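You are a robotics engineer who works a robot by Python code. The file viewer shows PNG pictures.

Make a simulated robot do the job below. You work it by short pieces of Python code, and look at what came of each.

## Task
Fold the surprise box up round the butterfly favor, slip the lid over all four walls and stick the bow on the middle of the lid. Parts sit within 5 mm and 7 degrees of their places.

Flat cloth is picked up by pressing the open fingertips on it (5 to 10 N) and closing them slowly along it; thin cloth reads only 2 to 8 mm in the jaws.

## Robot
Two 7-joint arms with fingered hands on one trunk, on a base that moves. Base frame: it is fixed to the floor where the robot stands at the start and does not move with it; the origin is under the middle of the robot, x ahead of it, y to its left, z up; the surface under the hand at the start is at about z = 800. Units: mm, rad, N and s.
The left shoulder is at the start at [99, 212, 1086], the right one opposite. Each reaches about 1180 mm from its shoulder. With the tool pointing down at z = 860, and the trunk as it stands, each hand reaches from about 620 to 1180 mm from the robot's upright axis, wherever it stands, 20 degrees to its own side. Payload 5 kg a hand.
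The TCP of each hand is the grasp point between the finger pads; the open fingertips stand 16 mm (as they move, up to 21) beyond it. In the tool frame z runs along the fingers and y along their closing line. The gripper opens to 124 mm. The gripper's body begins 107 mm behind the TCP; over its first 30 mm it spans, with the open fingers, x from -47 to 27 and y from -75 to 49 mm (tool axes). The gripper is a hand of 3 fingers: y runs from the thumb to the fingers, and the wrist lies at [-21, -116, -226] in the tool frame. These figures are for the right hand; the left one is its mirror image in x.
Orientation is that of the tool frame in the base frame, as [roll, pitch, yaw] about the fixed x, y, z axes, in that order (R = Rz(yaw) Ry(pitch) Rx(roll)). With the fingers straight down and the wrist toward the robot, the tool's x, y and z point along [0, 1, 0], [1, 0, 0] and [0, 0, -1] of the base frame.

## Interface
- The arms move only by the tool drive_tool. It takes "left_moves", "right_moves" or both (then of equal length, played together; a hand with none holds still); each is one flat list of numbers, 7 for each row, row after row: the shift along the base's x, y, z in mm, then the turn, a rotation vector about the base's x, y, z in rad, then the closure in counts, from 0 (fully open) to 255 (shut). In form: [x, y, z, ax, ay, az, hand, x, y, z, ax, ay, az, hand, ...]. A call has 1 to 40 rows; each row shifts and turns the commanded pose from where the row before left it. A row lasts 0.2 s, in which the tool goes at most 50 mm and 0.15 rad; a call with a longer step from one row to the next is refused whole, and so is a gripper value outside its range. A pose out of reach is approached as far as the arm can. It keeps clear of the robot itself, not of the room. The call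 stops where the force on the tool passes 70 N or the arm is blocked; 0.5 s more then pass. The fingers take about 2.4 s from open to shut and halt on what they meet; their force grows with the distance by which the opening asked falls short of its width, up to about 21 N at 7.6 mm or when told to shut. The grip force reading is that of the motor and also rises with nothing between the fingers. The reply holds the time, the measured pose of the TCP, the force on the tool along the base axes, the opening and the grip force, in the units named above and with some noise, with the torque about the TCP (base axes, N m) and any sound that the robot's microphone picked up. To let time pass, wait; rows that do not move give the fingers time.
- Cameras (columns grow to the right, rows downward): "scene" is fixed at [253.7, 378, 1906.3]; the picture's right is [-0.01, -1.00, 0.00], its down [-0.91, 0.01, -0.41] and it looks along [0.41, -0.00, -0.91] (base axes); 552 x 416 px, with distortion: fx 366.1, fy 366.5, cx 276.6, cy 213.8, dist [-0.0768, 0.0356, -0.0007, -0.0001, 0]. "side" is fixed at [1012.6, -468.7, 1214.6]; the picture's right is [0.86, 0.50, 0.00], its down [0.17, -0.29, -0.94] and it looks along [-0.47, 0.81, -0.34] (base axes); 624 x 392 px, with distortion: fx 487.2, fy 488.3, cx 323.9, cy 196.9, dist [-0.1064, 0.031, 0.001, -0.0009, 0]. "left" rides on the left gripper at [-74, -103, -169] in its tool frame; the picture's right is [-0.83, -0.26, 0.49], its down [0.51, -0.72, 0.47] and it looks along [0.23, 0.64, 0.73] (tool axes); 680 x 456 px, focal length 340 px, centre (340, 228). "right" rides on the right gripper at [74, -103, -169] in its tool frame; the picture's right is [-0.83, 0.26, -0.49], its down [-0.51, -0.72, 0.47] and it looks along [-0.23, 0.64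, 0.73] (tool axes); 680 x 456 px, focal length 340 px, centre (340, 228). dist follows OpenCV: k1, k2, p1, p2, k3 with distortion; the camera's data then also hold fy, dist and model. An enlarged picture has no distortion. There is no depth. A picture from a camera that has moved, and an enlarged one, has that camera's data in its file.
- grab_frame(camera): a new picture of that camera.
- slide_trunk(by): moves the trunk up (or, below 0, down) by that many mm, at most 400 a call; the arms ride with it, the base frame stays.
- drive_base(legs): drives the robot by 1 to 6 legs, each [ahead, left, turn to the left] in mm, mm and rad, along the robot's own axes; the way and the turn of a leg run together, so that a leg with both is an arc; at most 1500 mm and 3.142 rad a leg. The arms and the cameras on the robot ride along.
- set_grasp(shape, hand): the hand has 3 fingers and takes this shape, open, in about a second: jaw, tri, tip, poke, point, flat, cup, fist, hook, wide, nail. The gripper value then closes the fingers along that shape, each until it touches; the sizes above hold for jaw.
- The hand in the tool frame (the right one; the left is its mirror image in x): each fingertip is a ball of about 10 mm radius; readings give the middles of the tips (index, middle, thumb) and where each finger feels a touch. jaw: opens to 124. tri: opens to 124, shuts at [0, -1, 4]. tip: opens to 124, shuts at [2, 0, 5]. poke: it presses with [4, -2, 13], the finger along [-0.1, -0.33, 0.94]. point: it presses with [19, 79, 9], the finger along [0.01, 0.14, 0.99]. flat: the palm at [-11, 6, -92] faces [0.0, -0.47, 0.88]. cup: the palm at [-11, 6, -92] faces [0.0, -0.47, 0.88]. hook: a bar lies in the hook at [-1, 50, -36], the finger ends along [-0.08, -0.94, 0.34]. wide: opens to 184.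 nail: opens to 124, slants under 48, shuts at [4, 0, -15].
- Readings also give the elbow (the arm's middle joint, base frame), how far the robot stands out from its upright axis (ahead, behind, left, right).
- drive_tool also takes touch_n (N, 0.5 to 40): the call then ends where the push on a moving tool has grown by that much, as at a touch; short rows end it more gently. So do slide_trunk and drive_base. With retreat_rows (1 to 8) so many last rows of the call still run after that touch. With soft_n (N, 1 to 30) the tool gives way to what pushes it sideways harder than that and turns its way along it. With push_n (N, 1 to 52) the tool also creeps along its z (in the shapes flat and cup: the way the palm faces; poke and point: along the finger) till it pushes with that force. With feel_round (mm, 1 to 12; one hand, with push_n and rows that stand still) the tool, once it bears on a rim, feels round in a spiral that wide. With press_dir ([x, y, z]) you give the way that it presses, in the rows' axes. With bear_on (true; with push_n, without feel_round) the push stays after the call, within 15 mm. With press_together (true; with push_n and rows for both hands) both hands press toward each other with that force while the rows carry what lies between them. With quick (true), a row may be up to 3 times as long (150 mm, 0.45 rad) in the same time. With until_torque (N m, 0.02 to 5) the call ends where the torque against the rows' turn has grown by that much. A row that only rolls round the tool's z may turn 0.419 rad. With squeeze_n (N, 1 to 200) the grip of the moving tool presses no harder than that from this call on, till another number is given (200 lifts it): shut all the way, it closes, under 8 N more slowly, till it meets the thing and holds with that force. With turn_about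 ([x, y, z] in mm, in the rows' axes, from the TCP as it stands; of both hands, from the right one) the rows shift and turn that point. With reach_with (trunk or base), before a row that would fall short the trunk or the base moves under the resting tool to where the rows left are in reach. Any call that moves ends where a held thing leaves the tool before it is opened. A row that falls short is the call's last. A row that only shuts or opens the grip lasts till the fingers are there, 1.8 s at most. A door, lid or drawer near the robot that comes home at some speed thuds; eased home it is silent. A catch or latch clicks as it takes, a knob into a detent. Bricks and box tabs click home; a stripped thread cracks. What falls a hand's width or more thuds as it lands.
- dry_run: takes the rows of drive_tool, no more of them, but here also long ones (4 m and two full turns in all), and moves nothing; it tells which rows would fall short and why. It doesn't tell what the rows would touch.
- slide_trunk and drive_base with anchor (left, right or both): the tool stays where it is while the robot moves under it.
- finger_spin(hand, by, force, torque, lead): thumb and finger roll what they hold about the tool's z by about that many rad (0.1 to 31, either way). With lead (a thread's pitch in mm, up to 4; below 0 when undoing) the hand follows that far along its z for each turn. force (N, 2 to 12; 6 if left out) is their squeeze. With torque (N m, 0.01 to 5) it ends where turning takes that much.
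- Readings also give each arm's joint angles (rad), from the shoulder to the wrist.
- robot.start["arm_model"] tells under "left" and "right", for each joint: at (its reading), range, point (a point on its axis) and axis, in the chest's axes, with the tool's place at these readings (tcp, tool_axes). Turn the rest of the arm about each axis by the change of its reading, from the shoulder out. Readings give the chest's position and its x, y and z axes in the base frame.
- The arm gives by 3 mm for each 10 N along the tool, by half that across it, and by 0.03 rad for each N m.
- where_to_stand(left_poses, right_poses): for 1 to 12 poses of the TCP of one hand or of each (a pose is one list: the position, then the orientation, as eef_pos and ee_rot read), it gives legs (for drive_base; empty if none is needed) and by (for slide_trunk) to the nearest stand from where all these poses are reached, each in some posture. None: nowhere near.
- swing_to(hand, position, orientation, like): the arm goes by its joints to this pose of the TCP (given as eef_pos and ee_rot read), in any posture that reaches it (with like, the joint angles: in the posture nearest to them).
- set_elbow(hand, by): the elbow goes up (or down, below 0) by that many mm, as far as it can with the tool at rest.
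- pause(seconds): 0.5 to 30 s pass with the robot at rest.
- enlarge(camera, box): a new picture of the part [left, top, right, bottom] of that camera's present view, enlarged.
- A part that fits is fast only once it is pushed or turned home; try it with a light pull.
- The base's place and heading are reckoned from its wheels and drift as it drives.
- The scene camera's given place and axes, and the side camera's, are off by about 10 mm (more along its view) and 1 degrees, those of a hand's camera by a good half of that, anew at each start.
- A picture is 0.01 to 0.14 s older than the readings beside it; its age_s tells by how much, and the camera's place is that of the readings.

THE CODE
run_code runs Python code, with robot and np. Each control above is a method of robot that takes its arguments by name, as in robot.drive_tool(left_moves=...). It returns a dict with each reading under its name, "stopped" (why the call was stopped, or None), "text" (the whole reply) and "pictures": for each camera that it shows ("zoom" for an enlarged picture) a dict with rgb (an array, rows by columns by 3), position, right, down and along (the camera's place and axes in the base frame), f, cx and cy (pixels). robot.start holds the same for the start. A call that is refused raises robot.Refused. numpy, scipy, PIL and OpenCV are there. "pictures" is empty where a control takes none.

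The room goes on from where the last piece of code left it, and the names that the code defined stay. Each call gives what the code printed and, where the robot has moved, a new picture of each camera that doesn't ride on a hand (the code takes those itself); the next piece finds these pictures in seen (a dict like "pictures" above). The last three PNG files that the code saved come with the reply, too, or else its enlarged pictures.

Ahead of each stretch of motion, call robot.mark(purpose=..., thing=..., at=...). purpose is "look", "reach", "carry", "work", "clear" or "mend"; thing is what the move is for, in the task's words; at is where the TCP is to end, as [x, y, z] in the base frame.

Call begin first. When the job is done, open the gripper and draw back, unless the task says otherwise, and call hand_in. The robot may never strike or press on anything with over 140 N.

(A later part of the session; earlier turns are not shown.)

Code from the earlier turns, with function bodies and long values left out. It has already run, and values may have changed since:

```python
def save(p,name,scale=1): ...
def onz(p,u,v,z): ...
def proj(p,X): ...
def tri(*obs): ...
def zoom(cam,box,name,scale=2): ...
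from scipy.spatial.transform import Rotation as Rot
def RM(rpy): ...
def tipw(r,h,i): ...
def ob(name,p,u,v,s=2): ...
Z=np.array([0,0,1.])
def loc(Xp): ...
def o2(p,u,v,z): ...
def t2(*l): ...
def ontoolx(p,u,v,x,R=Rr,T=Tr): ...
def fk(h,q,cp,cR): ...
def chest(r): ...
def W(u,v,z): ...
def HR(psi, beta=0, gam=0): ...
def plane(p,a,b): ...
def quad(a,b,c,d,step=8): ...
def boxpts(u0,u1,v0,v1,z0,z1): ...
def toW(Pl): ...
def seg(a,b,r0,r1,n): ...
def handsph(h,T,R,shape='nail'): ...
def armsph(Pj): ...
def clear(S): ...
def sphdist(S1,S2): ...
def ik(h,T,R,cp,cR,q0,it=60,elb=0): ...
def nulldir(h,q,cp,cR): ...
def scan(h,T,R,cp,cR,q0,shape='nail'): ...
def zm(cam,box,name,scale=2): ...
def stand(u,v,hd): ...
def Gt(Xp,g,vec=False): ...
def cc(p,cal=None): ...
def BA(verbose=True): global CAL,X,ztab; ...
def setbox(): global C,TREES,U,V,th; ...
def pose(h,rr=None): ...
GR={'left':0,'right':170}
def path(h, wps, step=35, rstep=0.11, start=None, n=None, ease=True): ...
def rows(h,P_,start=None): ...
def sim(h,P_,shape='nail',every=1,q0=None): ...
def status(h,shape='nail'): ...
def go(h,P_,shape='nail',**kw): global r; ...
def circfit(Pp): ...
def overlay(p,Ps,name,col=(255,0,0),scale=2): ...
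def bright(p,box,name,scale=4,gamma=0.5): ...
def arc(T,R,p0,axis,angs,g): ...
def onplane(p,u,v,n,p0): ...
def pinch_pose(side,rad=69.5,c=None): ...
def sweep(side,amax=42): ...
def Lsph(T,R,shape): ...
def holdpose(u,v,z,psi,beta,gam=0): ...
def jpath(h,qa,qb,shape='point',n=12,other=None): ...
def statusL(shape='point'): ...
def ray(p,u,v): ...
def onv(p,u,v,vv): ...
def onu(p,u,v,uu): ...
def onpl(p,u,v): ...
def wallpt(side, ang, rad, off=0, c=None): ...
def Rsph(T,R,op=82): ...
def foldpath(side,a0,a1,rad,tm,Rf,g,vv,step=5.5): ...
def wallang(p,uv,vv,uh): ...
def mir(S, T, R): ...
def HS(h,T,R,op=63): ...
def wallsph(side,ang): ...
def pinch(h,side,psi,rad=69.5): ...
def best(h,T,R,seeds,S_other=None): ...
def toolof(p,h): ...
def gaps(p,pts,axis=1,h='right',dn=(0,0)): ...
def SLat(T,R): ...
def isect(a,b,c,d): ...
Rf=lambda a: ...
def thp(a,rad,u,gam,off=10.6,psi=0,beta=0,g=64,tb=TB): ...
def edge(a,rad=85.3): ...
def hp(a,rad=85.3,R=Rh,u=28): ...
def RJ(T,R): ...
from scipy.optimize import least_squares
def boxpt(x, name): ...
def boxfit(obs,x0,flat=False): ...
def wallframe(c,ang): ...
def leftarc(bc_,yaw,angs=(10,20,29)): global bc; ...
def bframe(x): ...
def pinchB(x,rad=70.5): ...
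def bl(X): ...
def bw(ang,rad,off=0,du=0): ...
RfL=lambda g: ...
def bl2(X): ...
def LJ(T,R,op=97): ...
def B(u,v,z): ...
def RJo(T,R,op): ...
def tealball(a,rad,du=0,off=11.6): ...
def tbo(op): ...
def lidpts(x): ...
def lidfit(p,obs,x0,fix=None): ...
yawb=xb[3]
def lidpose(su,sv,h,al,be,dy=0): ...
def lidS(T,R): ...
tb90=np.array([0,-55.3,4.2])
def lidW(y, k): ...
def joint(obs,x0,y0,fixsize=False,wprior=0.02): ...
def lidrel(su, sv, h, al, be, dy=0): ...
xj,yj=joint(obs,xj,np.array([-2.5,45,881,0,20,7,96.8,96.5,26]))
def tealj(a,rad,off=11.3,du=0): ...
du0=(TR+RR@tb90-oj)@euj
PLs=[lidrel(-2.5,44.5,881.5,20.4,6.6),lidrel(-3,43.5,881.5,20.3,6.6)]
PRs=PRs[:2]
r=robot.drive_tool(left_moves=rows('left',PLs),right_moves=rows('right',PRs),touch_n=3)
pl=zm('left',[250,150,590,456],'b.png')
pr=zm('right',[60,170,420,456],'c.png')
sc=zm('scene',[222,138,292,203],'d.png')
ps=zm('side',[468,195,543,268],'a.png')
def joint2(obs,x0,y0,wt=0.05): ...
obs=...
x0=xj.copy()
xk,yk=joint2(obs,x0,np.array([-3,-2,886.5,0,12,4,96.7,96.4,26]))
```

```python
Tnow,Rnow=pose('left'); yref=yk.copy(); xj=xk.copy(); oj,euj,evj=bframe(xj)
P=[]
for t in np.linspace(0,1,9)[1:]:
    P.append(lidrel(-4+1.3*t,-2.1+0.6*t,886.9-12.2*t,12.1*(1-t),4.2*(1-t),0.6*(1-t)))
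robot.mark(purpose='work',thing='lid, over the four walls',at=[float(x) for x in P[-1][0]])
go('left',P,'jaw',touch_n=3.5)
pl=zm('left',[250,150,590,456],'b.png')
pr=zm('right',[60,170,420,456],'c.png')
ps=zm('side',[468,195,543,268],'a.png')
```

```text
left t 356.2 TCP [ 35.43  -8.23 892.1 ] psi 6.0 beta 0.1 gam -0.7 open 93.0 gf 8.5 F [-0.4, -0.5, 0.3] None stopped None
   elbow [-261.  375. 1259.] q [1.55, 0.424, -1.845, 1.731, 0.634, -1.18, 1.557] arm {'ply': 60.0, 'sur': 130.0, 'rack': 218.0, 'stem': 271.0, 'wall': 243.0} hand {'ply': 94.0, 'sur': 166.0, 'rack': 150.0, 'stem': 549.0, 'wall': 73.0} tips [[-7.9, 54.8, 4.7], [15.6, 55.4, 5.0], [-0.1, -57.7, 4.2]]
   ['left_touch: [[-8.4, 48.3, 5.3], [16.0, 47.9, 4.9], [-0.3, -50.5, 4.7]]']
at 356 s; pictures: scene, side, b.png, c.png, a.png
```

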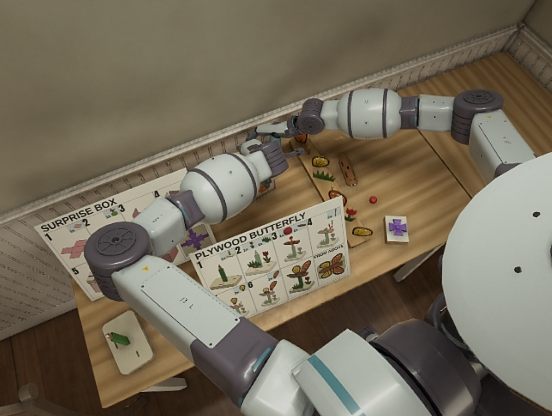

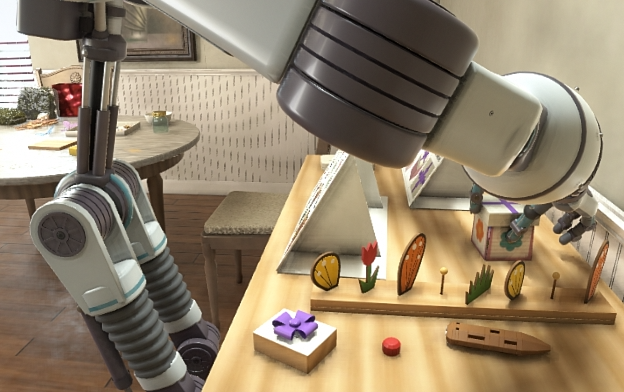

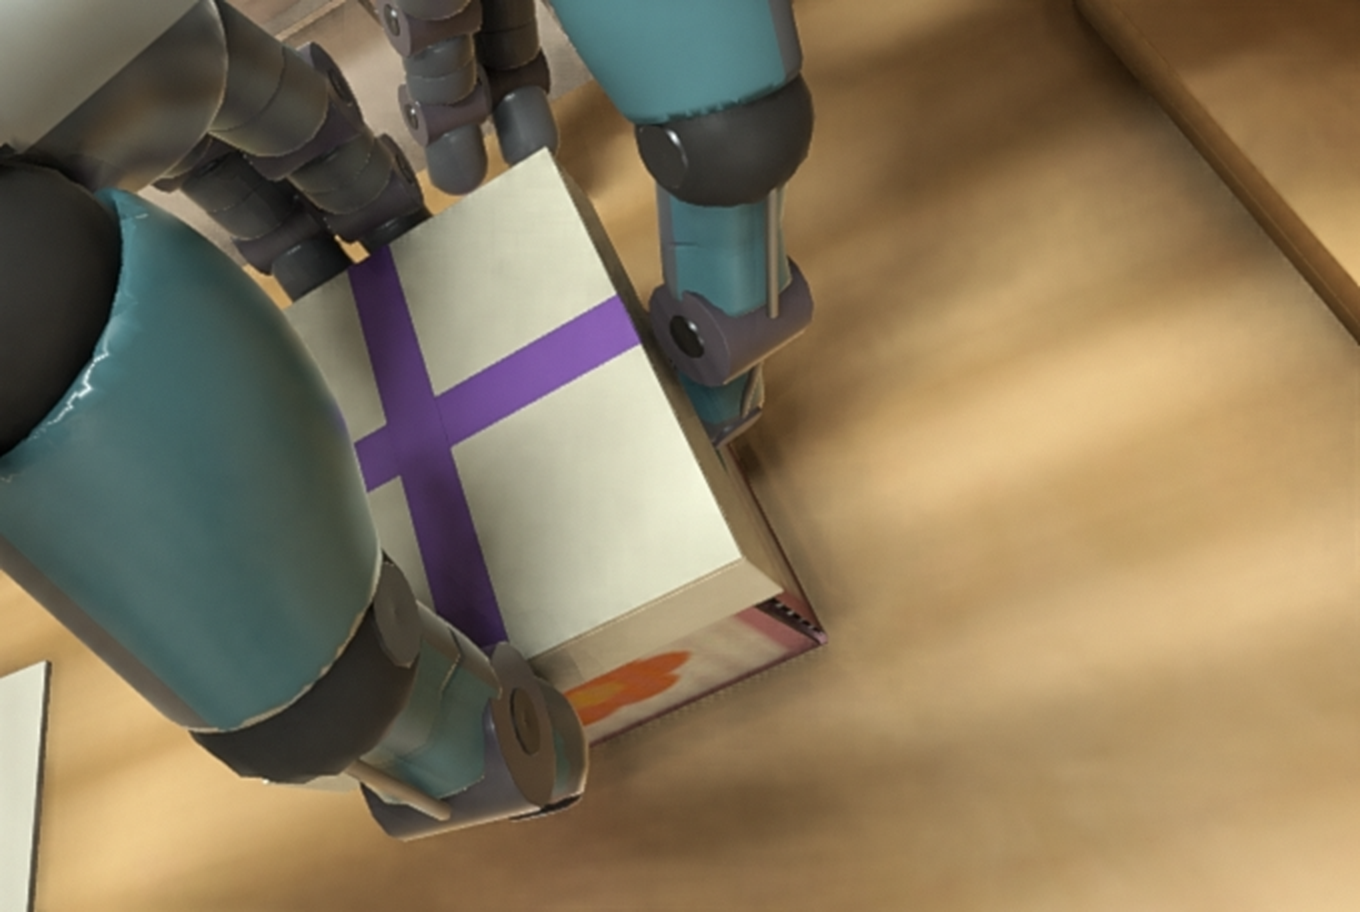

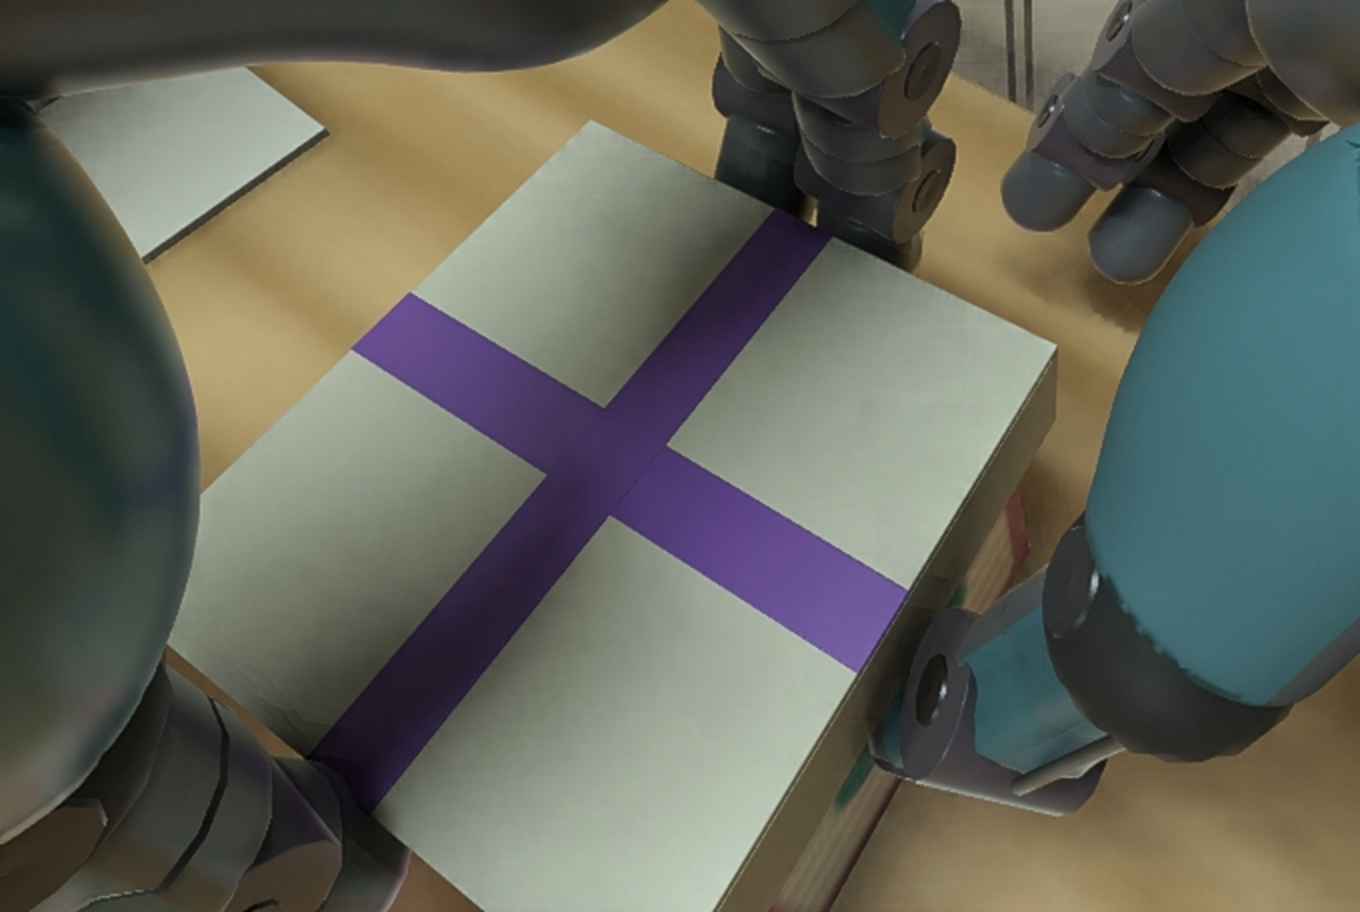

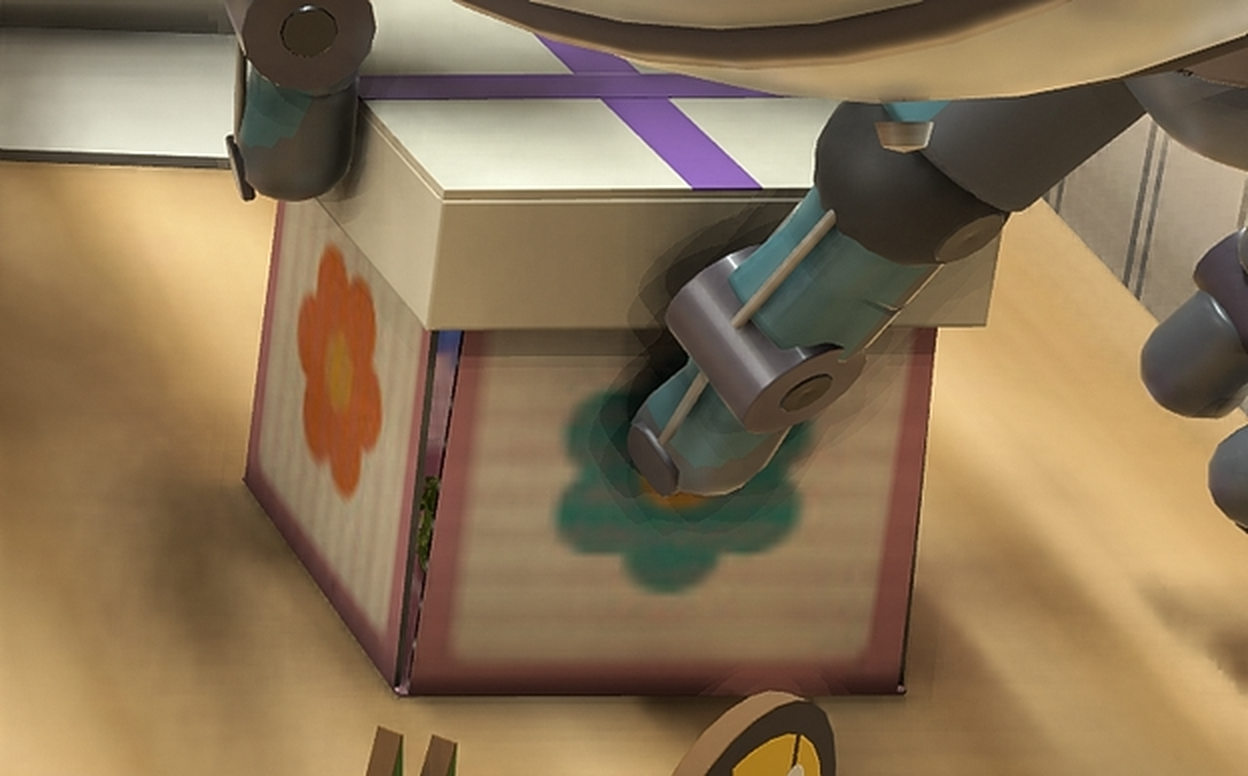

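```python
pb1=zm('side',[245,295,345,375],'a.png')
pb2=zm('scene',[378,208,416,250],'b.png')
pb3=zm('scene',[130,185,215,300],'c.png')
```

```text
at 356 s; pictures: a.png, b.png, c.png
```

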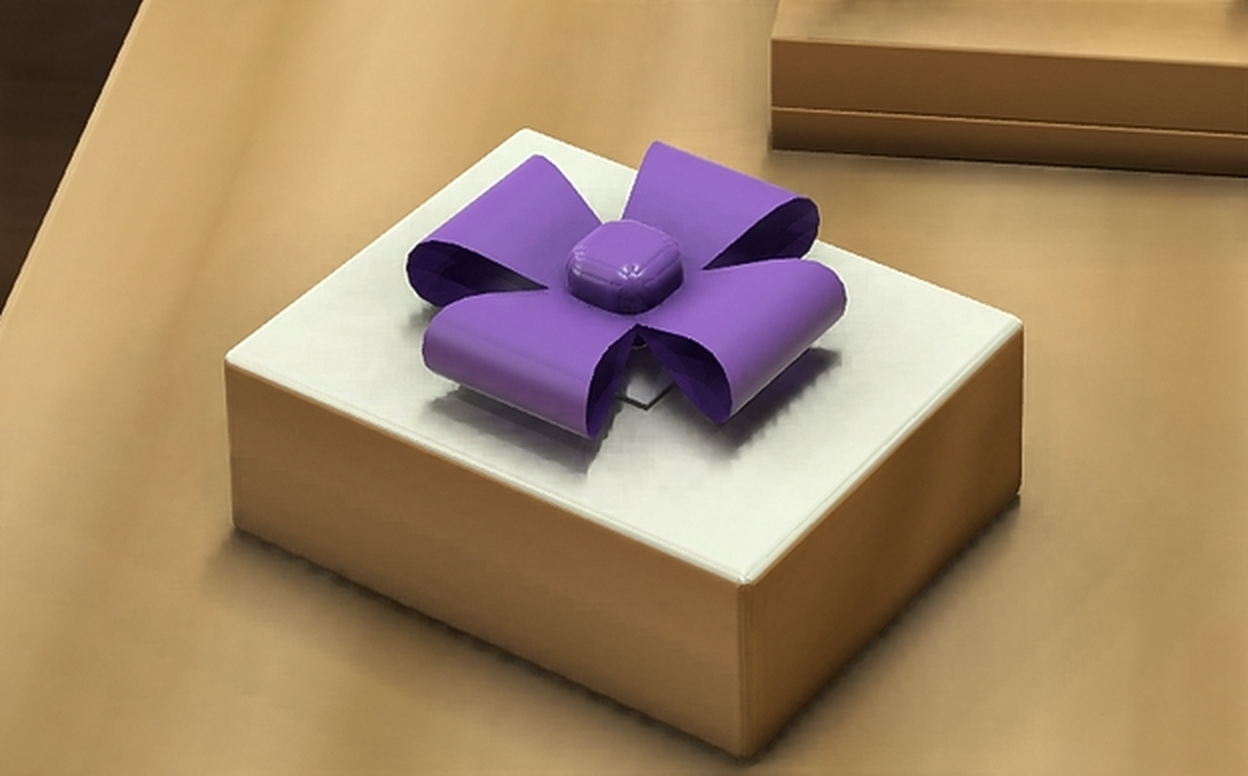

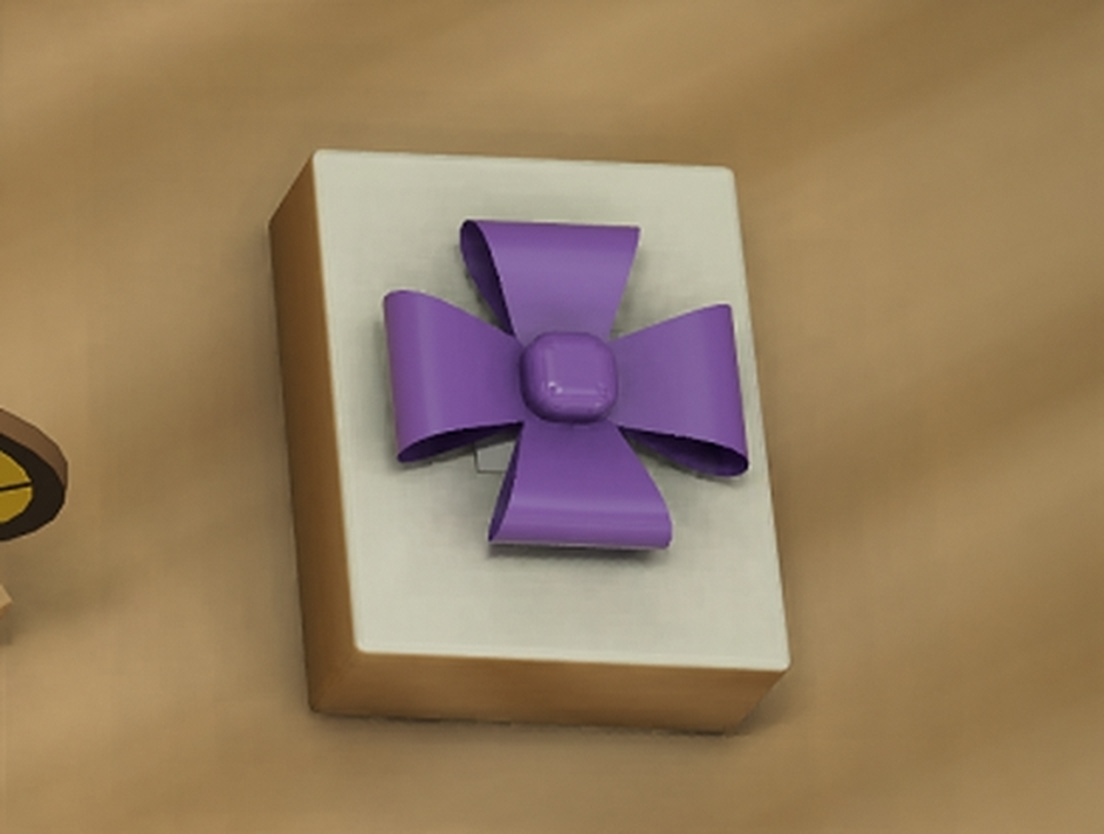

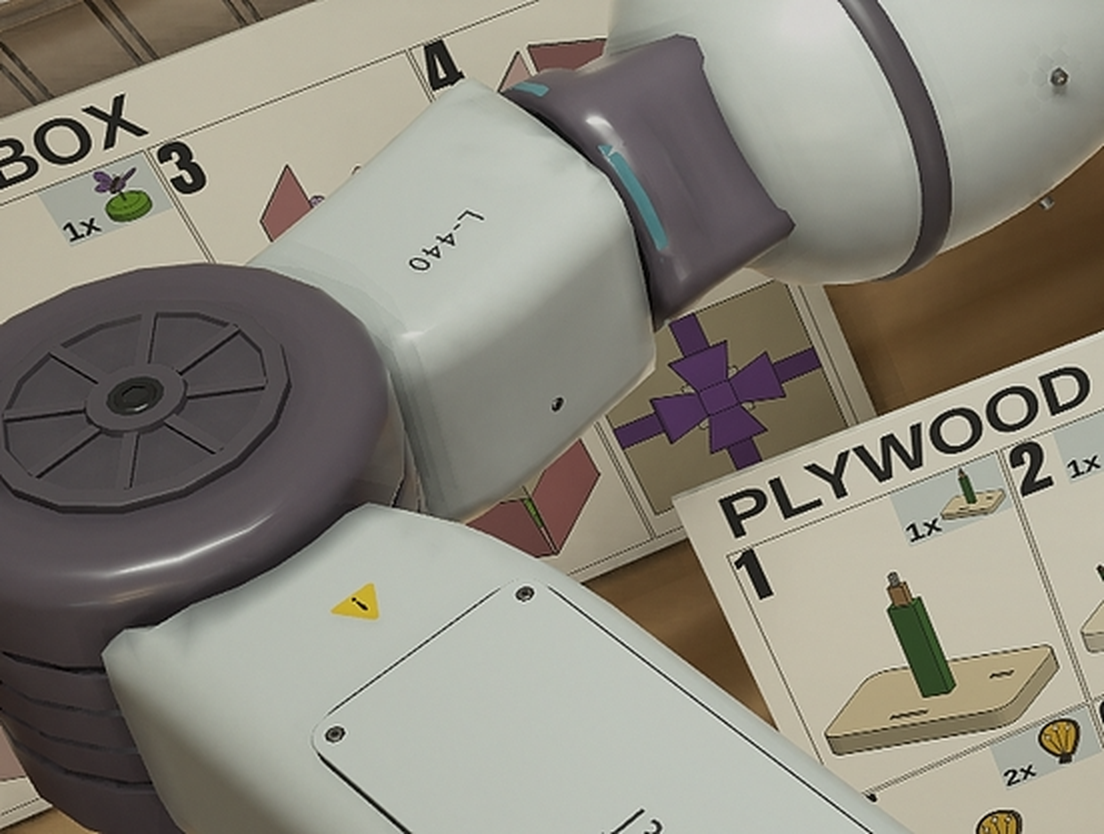

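```python
for nm,a,b in (('knot',(625,245),(571,367)),('block near',(745,578),(734,170)),('block left',(228,357),(789,666)),('block far',(525,129),(357,648)),('block right',(1021,320),(316,152)),('pad corner',(646,407),None)):
    if b is None: print(nm,loc(o2(pb1,*a,828.5)).round(1)); continue
    X,res=t2((pb1,*a),(pb2,*b)); print(nm,loc(X).round(1),res)
print('pad corner scene',loc(o2(pb2,478,471,828.5)).round(1))
for z in (836,838):
    pts=[loc(o2(pb2,*uv,z)) for uv in ((462,222),(640,228),(731,306),(748,466),(671,545),(490,543),(399,455),(384,298))]
    print(z,np.round(pts,1)[:,:2].tolist(),'centre',np.mean(pts,0).round(1),'widths',[round(np.linalg.norm(pts[i]-pts[i+1]),1) for i in (0,2,4,6)],'ang',[round(np.degrees(np.arctan2(*(pts[i]-pts[i+1])[1::-1])),1) for i in (0,2,4,6)])
qR=np.array(r['right_joint angles']); cp,cR=chest(r)
for psi in (-27,63):
    R_=HR(psi); T_=W(-323.7,-341.2,845); q,ok=ik('right',T_,R_,cp,cR,qR); Pj=fk('right',q,cp,cR)[2]
    print(psi,ok,q.round(2),loc(Pj[3]).round(),clear(armsph(Pj)),clear(RJo(T_,R_,80)))
```

```text
knot [-321.4 -340.4  843.9] [0. 0.]
block near [-299.  -392.2  829.4] [0.5 0.5]
block left [-376.6 -350.4  828.9] [0.5 0.5]
block far [-344.4 -289.4  828.7] [0.3 0.3]
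block right [-266.5 -331.5  828.8] [0.3 0.3]
pad corner [-316.5 -355.8  828.5]
pad corner scene [-326.8 -324.3  828.5]
836 [[-289.9, -342.8], [-303.4, -368.6], [-321.6, -374.2], [-346.6, -360.6], [-352.8, -341.6], [-340.0, -315.4], [-320.7, -310.6], [-296.0, -323.7]] centre [-321.4 -342.2  836. ] widths [np.float64(29.2), np.float64(28.4), np.float64(29.1), np.float64(27.9)] ang [np.float64(62.5), np.float64(-28.6), np.float64(-116.1), np.float64(152.1)]
838 [[-290.4, -341.7], [-303.9, -367.6], [-322.1, -373.1], [-347.0, -359.6], [-353.2, -340.6], [-340.4, -314.4], [-321.1, -309.6], [-296.5, -322.7]] centre [-321.8 -341.2  838. ] widths [np.float64(29.1), np.float64(28.4), np.float64(29.1), np.float64(27.9)] ang [np.float64(62.5), np.float64(-28.6), np.float64(-116.1), np.float64(152.1)]
-27 False [ 0.65  1.34 -1.54  2.51 -0.05 -1.58  2.11] [-462. -718. 1236.] {'ply': 195.0, 'sur': 601.0, 'rack': 173.0, 'stem': 840.0, 'wall': 570.0} {'ply': 117.0, 'sur': 521.0, 'rack': 83.0, 'stem': 772.0, 'wall': 457.0}
63 True [ 1.05  1.63 -1.8   2.36  0.75 -0.29  0.11] [-524. -751. 1354.] {'ply': 287.0, 'sur': 690.0, 'rack': 228.0, 'stem': 896.0, 'wall': 517.0} {'ply': 134.0, 'sur': 510.0, 'rack': 12.0, 'stem': 826.0, 'wall': 474.0}
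at 356 s; pictures: none, as the robot has not moved
```

```python
TR,RR=pose('right'); Rb=HR(62.5); xbw=Rb[:,0]
Tb=W(-321.6,-340.8,846.0)+xbw*3.7
SLn=LJ(*pose('left'))+lidS(*pose('left'))+armsph(fk('left',r['left_joint angles'],cp,cR)[2])
wp=[(TR-evj*20+Z*4,HR(21,4,-27),70),(W(92,-100,915),HR(22,3,-24),70),(W(30,-190,1000),HR(30,0,-16),75),(W(-130,-290,1010),HR(45,0,-6),80),(W(-275,-340,945),HR(59,0,0),85),(Tb+Z*36,Rb,88)]
PR=path('right',wp,step=36,rstep=0.09); qR=np.array(r['right_joint angles'])
for T_,R_,g in PR:
    qR,ok=ik('right',T_,R_,cp,cR,qR); Pj=fk('right',qR,cp,cR)[2]; Sh=RJo(T_,R_,90); Sa=armsph(Pj); ca,ch=clear(Sa),clear(Sh)
    print(loc(T_).round(),ok,loc(Pj[3]).round(),min(ca.values()),min(ch.values()),min(ch,key=ch.get),'L %.0f'%sphdist(Sh+Sa,SLn),qR.round(2))
print(robot.dry_run(right_moves=rows('right',PR+[(Tb,Rb,88)]))['text'])
```

```text
[ 97. -55. 856.] True [-229. -527. 1192.] 87.0 21.0 wall L 11 [ 1.26  0.77 -1.5   1.5   1.28 -0.54  0.72]
[ 97. -69. 863.] True [-231. -536. 1200.] 99.0 21.0 wall L 21 [ 1.28  0.79 -1.51  1.53  1.24 -0.56  0.74]
[ 95. -83. 886.] True [-236. -551. 1213.] 119.0 23.0 wall L 33 [ 1.3   0.83 -1.51  1.58  1.24 -0.59  0.74]
[ 92. -98. 913.] True [-242. -567. 1229.] 124.0 26.0 wall L 44 [ 1.33  0.87 -1.5   1.63  1.24 -0.63  0.73]
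[  86. -117.  936.] True [-251. -584. 1244.] 130.0 33.0 wall L 54 [ 1.36  0.92 -1.5   1.68  1.26 -0.65  0.69]
[  73. -139.  961.] True [-265. -605. 1260.] 144.0 47.0 wall L 74 [ 1.39  0.98 -1.5   1.75  1.28 -0.68  0.65]
[  56. -162.  984.] True [-284. -627. 1275.] 162.0 48.0 rack L 93 [ 1.41  1.04 -1.49  1.82  1.29 -0.7   0.61]
[  36. -184.  998.] True [-305. -647. 1287.] 183.0 55.0 rack L 103 [ 1.42  1.11 -1.49  1.89  1.29 -0.72  0.57]
[  13. -205. 1002.] True [-326. -665. 1296.] 204.0 64.0 rack L 113 [ 1.43  1.17 -1.5   1.95  1.3  -0.72  0.51]
[ -15. -227. 1005.] True [-351. -683. 1305.] 231.0 82.0 rack L 101 [ 1.43  1.24 -1.51  2.01  1.31 -0.71  0.44]
[ -47. -247. 1008.] True [-380. -701. 1314.] 259.0 90.0 rack L 93 [ 1.42  1.31 -1.51  2.09  1.31 -0.71  0.38]
[ -82. -266. 1009.] True [-411. -716. 1325.] 261.0 93.0 rack L 95 [ 1.41  1.39 -1.52  2.16  1.31 -0.7   0.32]
[-115. -283. 1010.] True [-442. -729. 1335.] 265.0 91.0 rack L 105 [ 1.41  1.46 -1.53  2.23  1.31 -0.7   0.26]
[-147. -297. 1009.] True [-471. -739. 1345.] 271.0 77.0 rack L 123 [ 1.39  1.53 -1.55  2.29  1.31 -0.68  0.18]
[-178. -312. 1000.] True [-500. -746. 1355.] 277.0 69.0 rack L 147 [ 1.37  1.59 -1.57  2.34  1.31 -0.64  0.1 ]
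[-209. -324.  987.] True [-526. -751. 1364.] 282.0 59.0 rack L 174 [ 1.34  1.65 -1.6   2.38  1.3  -0.59  0.02]
[-238. -334.  971.] True [-546. -754. 1372.] 287.0 57.0 rack L 201 [ 1.3   1.7  -1.64  2.41  1.27 -0.54 -0.05]
[-263. -339.  954.] True [-557. -755. 1378.] 290.0 59.0 rack L 222 [ 1.27  1.72 -1.68  2.43  1.21 -0.49 -0.09]
[-283. -340.  938.] True [-562. -755. 1380.] 290.0 44.0 rack L 239 [ 1.24  1.73 -1.72  2.45  1.15 -0.45 -0.1 ]
[-300. -340.  920.] True [-561. -755. 1378.] 277.0 31.0 rack L 256 [ 1.21  1.73 -1.77  2.44  1.07 -0.41 -0.08]
[-314. -340.  900.] True [-556. -755. 1374.] 264.0 22.0 rack L 271 [ 1.19  1.71 -1.82  2.44  0.98 -0.37 -0.05]
[-325. -339.  882.] True [-550. -754. 1369.] 252.0 19.0 rack L 273 [ 1.18  1.7  -1.86  2.42  0.9  -0.34 -0.01]
every row is in reach
right fingertips at the last pose, as now bent (base frame): [[691.0, 43.0, 841.0], [716.0, 42.0, 840.0], [694.0, -67.0, 842.0]]
at 356 s; pictures: scene, side
```

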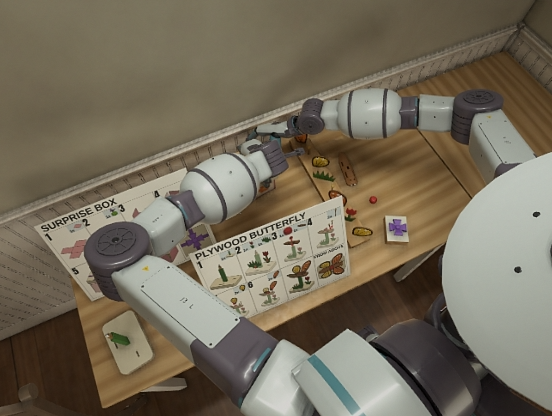

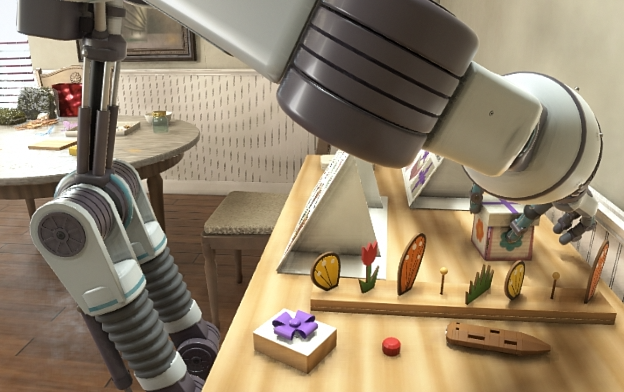

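```python
TL,RL=pose('left'); RL2=HR(6.2)
TL2=TL+euj*2.0+evj*0.8-Z*8
PLd=[(TL,RL,90)]*2+path('left',[(TL2,RL2,90)],n=6); PLd+= [PLd[-1]]*(len(PR)-len(PLd))
robot.mark(purpose='reach',thing='bow (right hand), while the left slides the lid down',at=[float(x) for x in Tb])
r=robot.drive_tool(left_moves=rows('left',PLd),right_moves=rows('right',PR)); GR['right']=88; status('left','jaw'); status('right','jaw')
ps=zm('side',[462,185,552,272],'a.png')
pr=zm('right',[150,170,480,456],'c.png')
pl=zm('left',[250,150,590,456],'b.png')
```

```text
left t 361.1 TCP [ 38.05  -6.55 883.2 ] psi 6.5 beta -0.2 gam -0.1 open 93.1 gf 7.7 F [0.2, -0.4, -1.5] None stopped None
   elbow [-262.  377. 1257.] q [1.548, 0.428, -1.845, 1.726, 0.62, -1.169, 1.573] arm {'ply': 56.0, 'sur': 122.0, 'rack': 216.0, 'stem': 263.0, 'wall': 239.0} hand {'ply': 92.0, 'sur': 163.0, 'rack': 149.0, 'stem': 545.0, 'wall': 71.0} tips [[-7.9, 54.8, 4.7], [15.8, 54.6, 4.8], [-1.3, -58.0, 4.1]]
   ['left_touch: [[-7.5, 47.3, 5.4], [14.9, 48.0, 5.2], [-0.8, -49.9, 2.5]]']
right t 361.1 TCP [-323.46 -336.75  880.4 ] psi 62.3 beta -0.3 gam -0.1 open 82.7 gf 0.0 F [0.0, -0.5, -0.3] None stopped None
   elbow [-545. -753. 1368.] q [1.175, 1.698, -1.854, 2.424, 0.878, -0.333, 0.009] arm {'ply': 288.0, 'sur': 695.0, 'rack': 249.0, 'stem': 892.0, 'wall': 519.0} hand {'ply': 113.0, 'sur': 489.0, 'rack': -3.0, 'stem': 807.0, 'wall': 468.0} tips [[9.0, 50.0, 4.6], [-16.1, 51.0, 5.2], [0.1, -51.3, 3.3]]
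   ['left_touch: [[-7.5, 47.3, 5.4], [14.9, 48.0, 5.2], [-0.8, -49.9, 2.5]]']
at 361 s; pictures: scene, side, a.png, c.png, b.png
```

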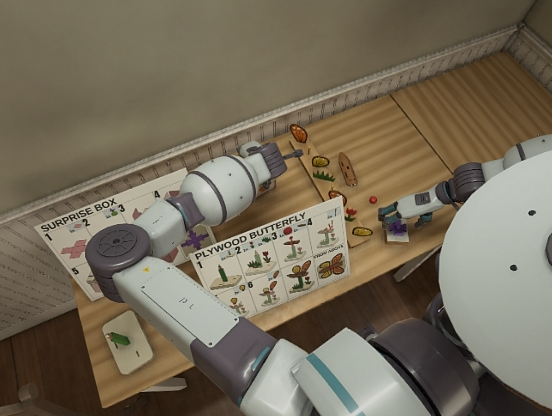

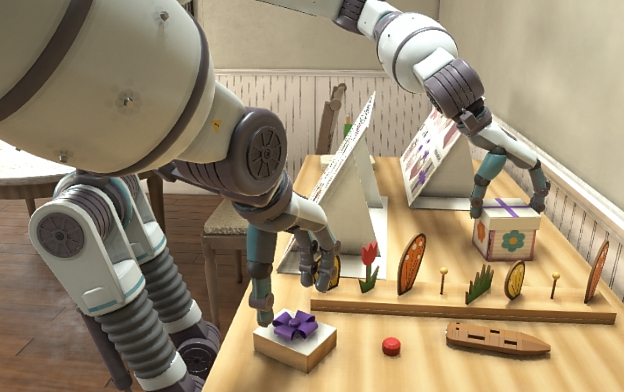

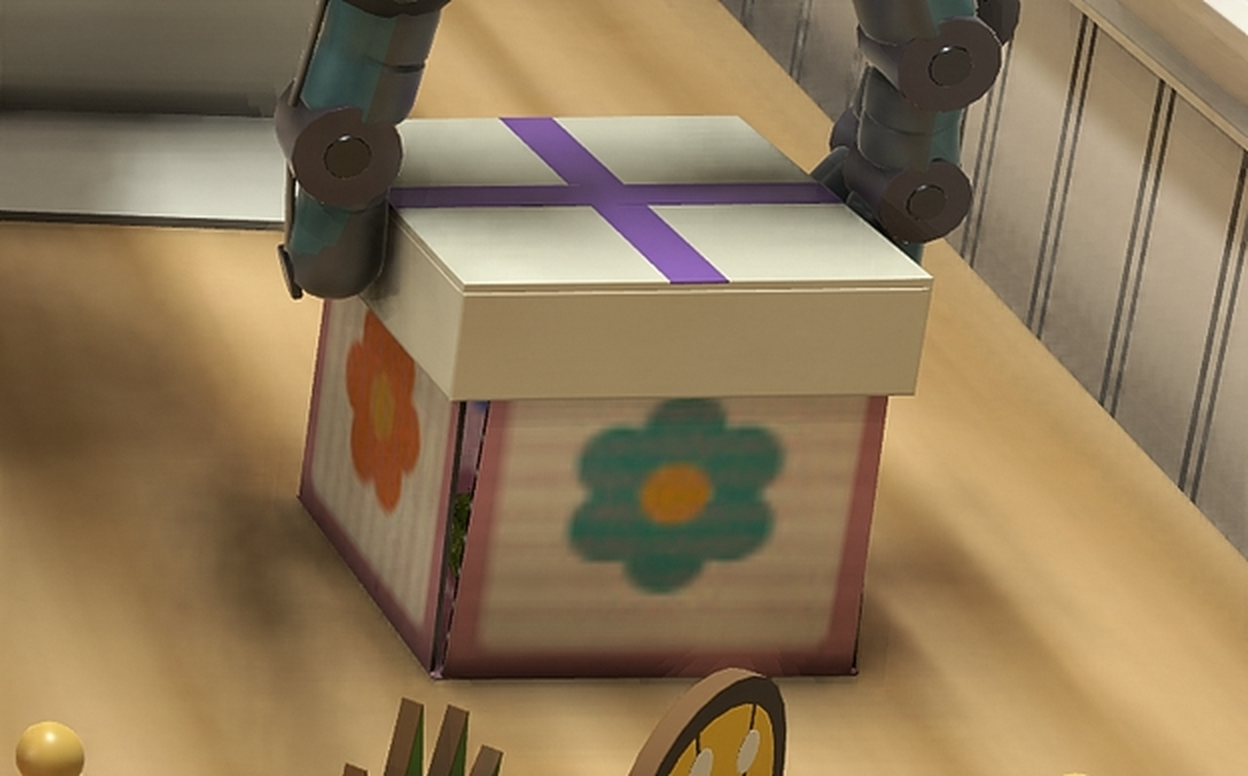

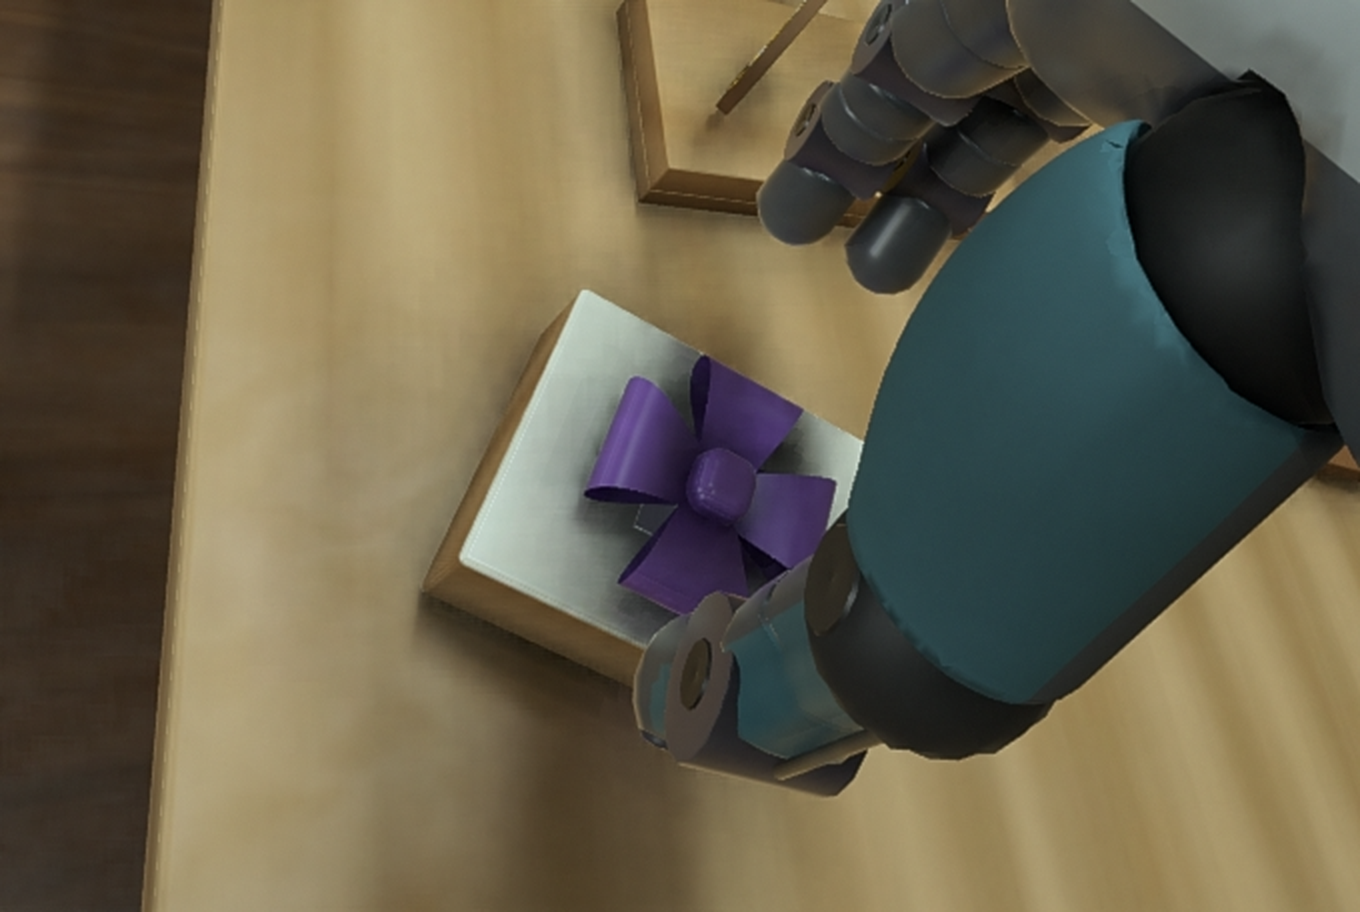

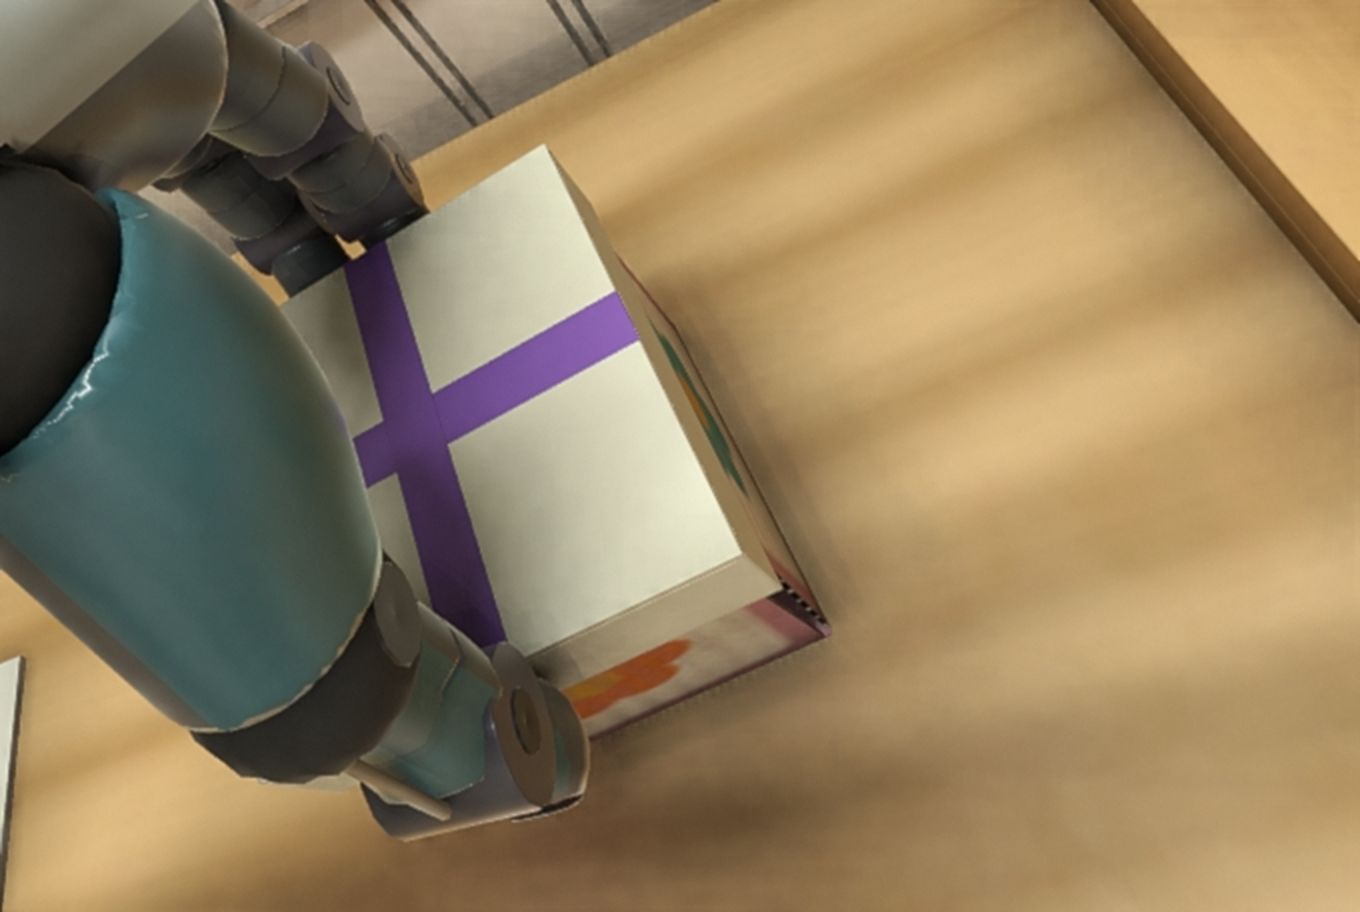

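```python
ps=zm('side',[462,185,552,272],'s1.png')
pc=zm('scene',[222,138,292,203],'c1.png')
print(pose('left'), pose('right'))
```

```text
(array([892.7, 439.4, 883.2]), array([[-0.51,  0.86,  0.  ],
       [ 0.86,  0.51,  0.  ],
       [ 0.  ,  0.  , -1.  ]])) (array([698.4, -10. , 880.4]), array([[-1.  ,  0.06, -0.  ],
       [ 0.06,  1.  ,  0.  ],
       [ 0.  ,  0.  , -1.  ]]))
at 361 s; pictures: s1.png, c1.png
```

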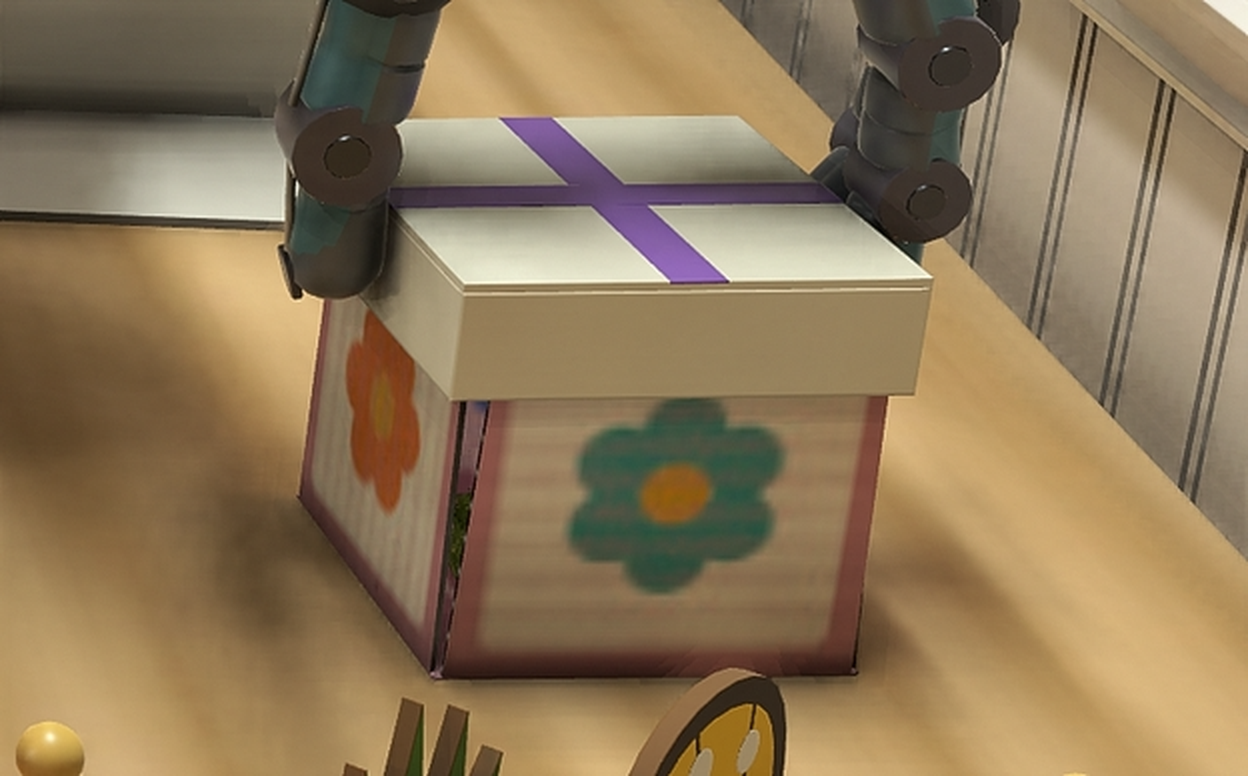

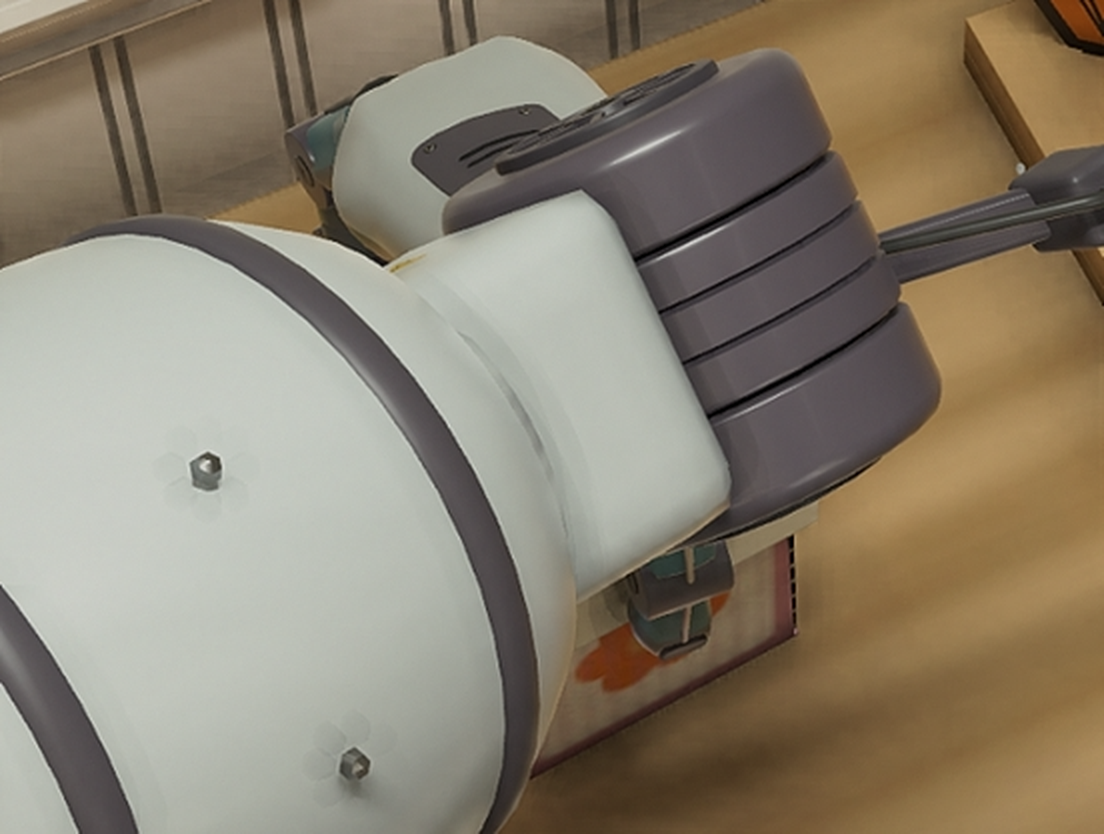

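```python
T,R=pose('left')
robot.mark(purpose='work',thing='lid',at=[float(x) for x in T-Z*4])
r=robot.drive_tool(left_moves=[0,0,0,0,0,0,GR['left']]*8,push_n=6,press_dir=[0,0,-1])
status('left','jaw')
ps2=zm('side',[462,185,552,272],'s2.png')
```

```text
left t 362.8 TCP [ 38.39  -7.26 877.5 ] psi 6.5 beta -0.1 gam -0.1 open 93.2 gf 8.5 F [-0.4, 0.1, 4.9] [-0.16, 0.11, 4.28] stopped None
   elbow [-259.  377. 1254.] q [1.539, 0.426, -1.843, 1.717, 0.614, -1.164, 1.571] arm {'ply': 52.0, 'sur': 121.0, 'rack': 213.0, 'stem': 261.0, 'wall': 239.0} hand {'ply': 91.0, 'sur': 163.0, 'rack': 147.0, 'stem': 544.0, 'wall': 71.0} tips [[-7.9, 54.8, 4.7], [15.8, 54.6, 4.8], [-1.3, -58.0, 4.1]]
   ['left_touch: [[-7.8, 48.2, 4.9], [15.4, 48.3, 4.7], [-0.3, -50.0, 3.8]]']
at 363 s; pictures: scene, side, s2.png
```

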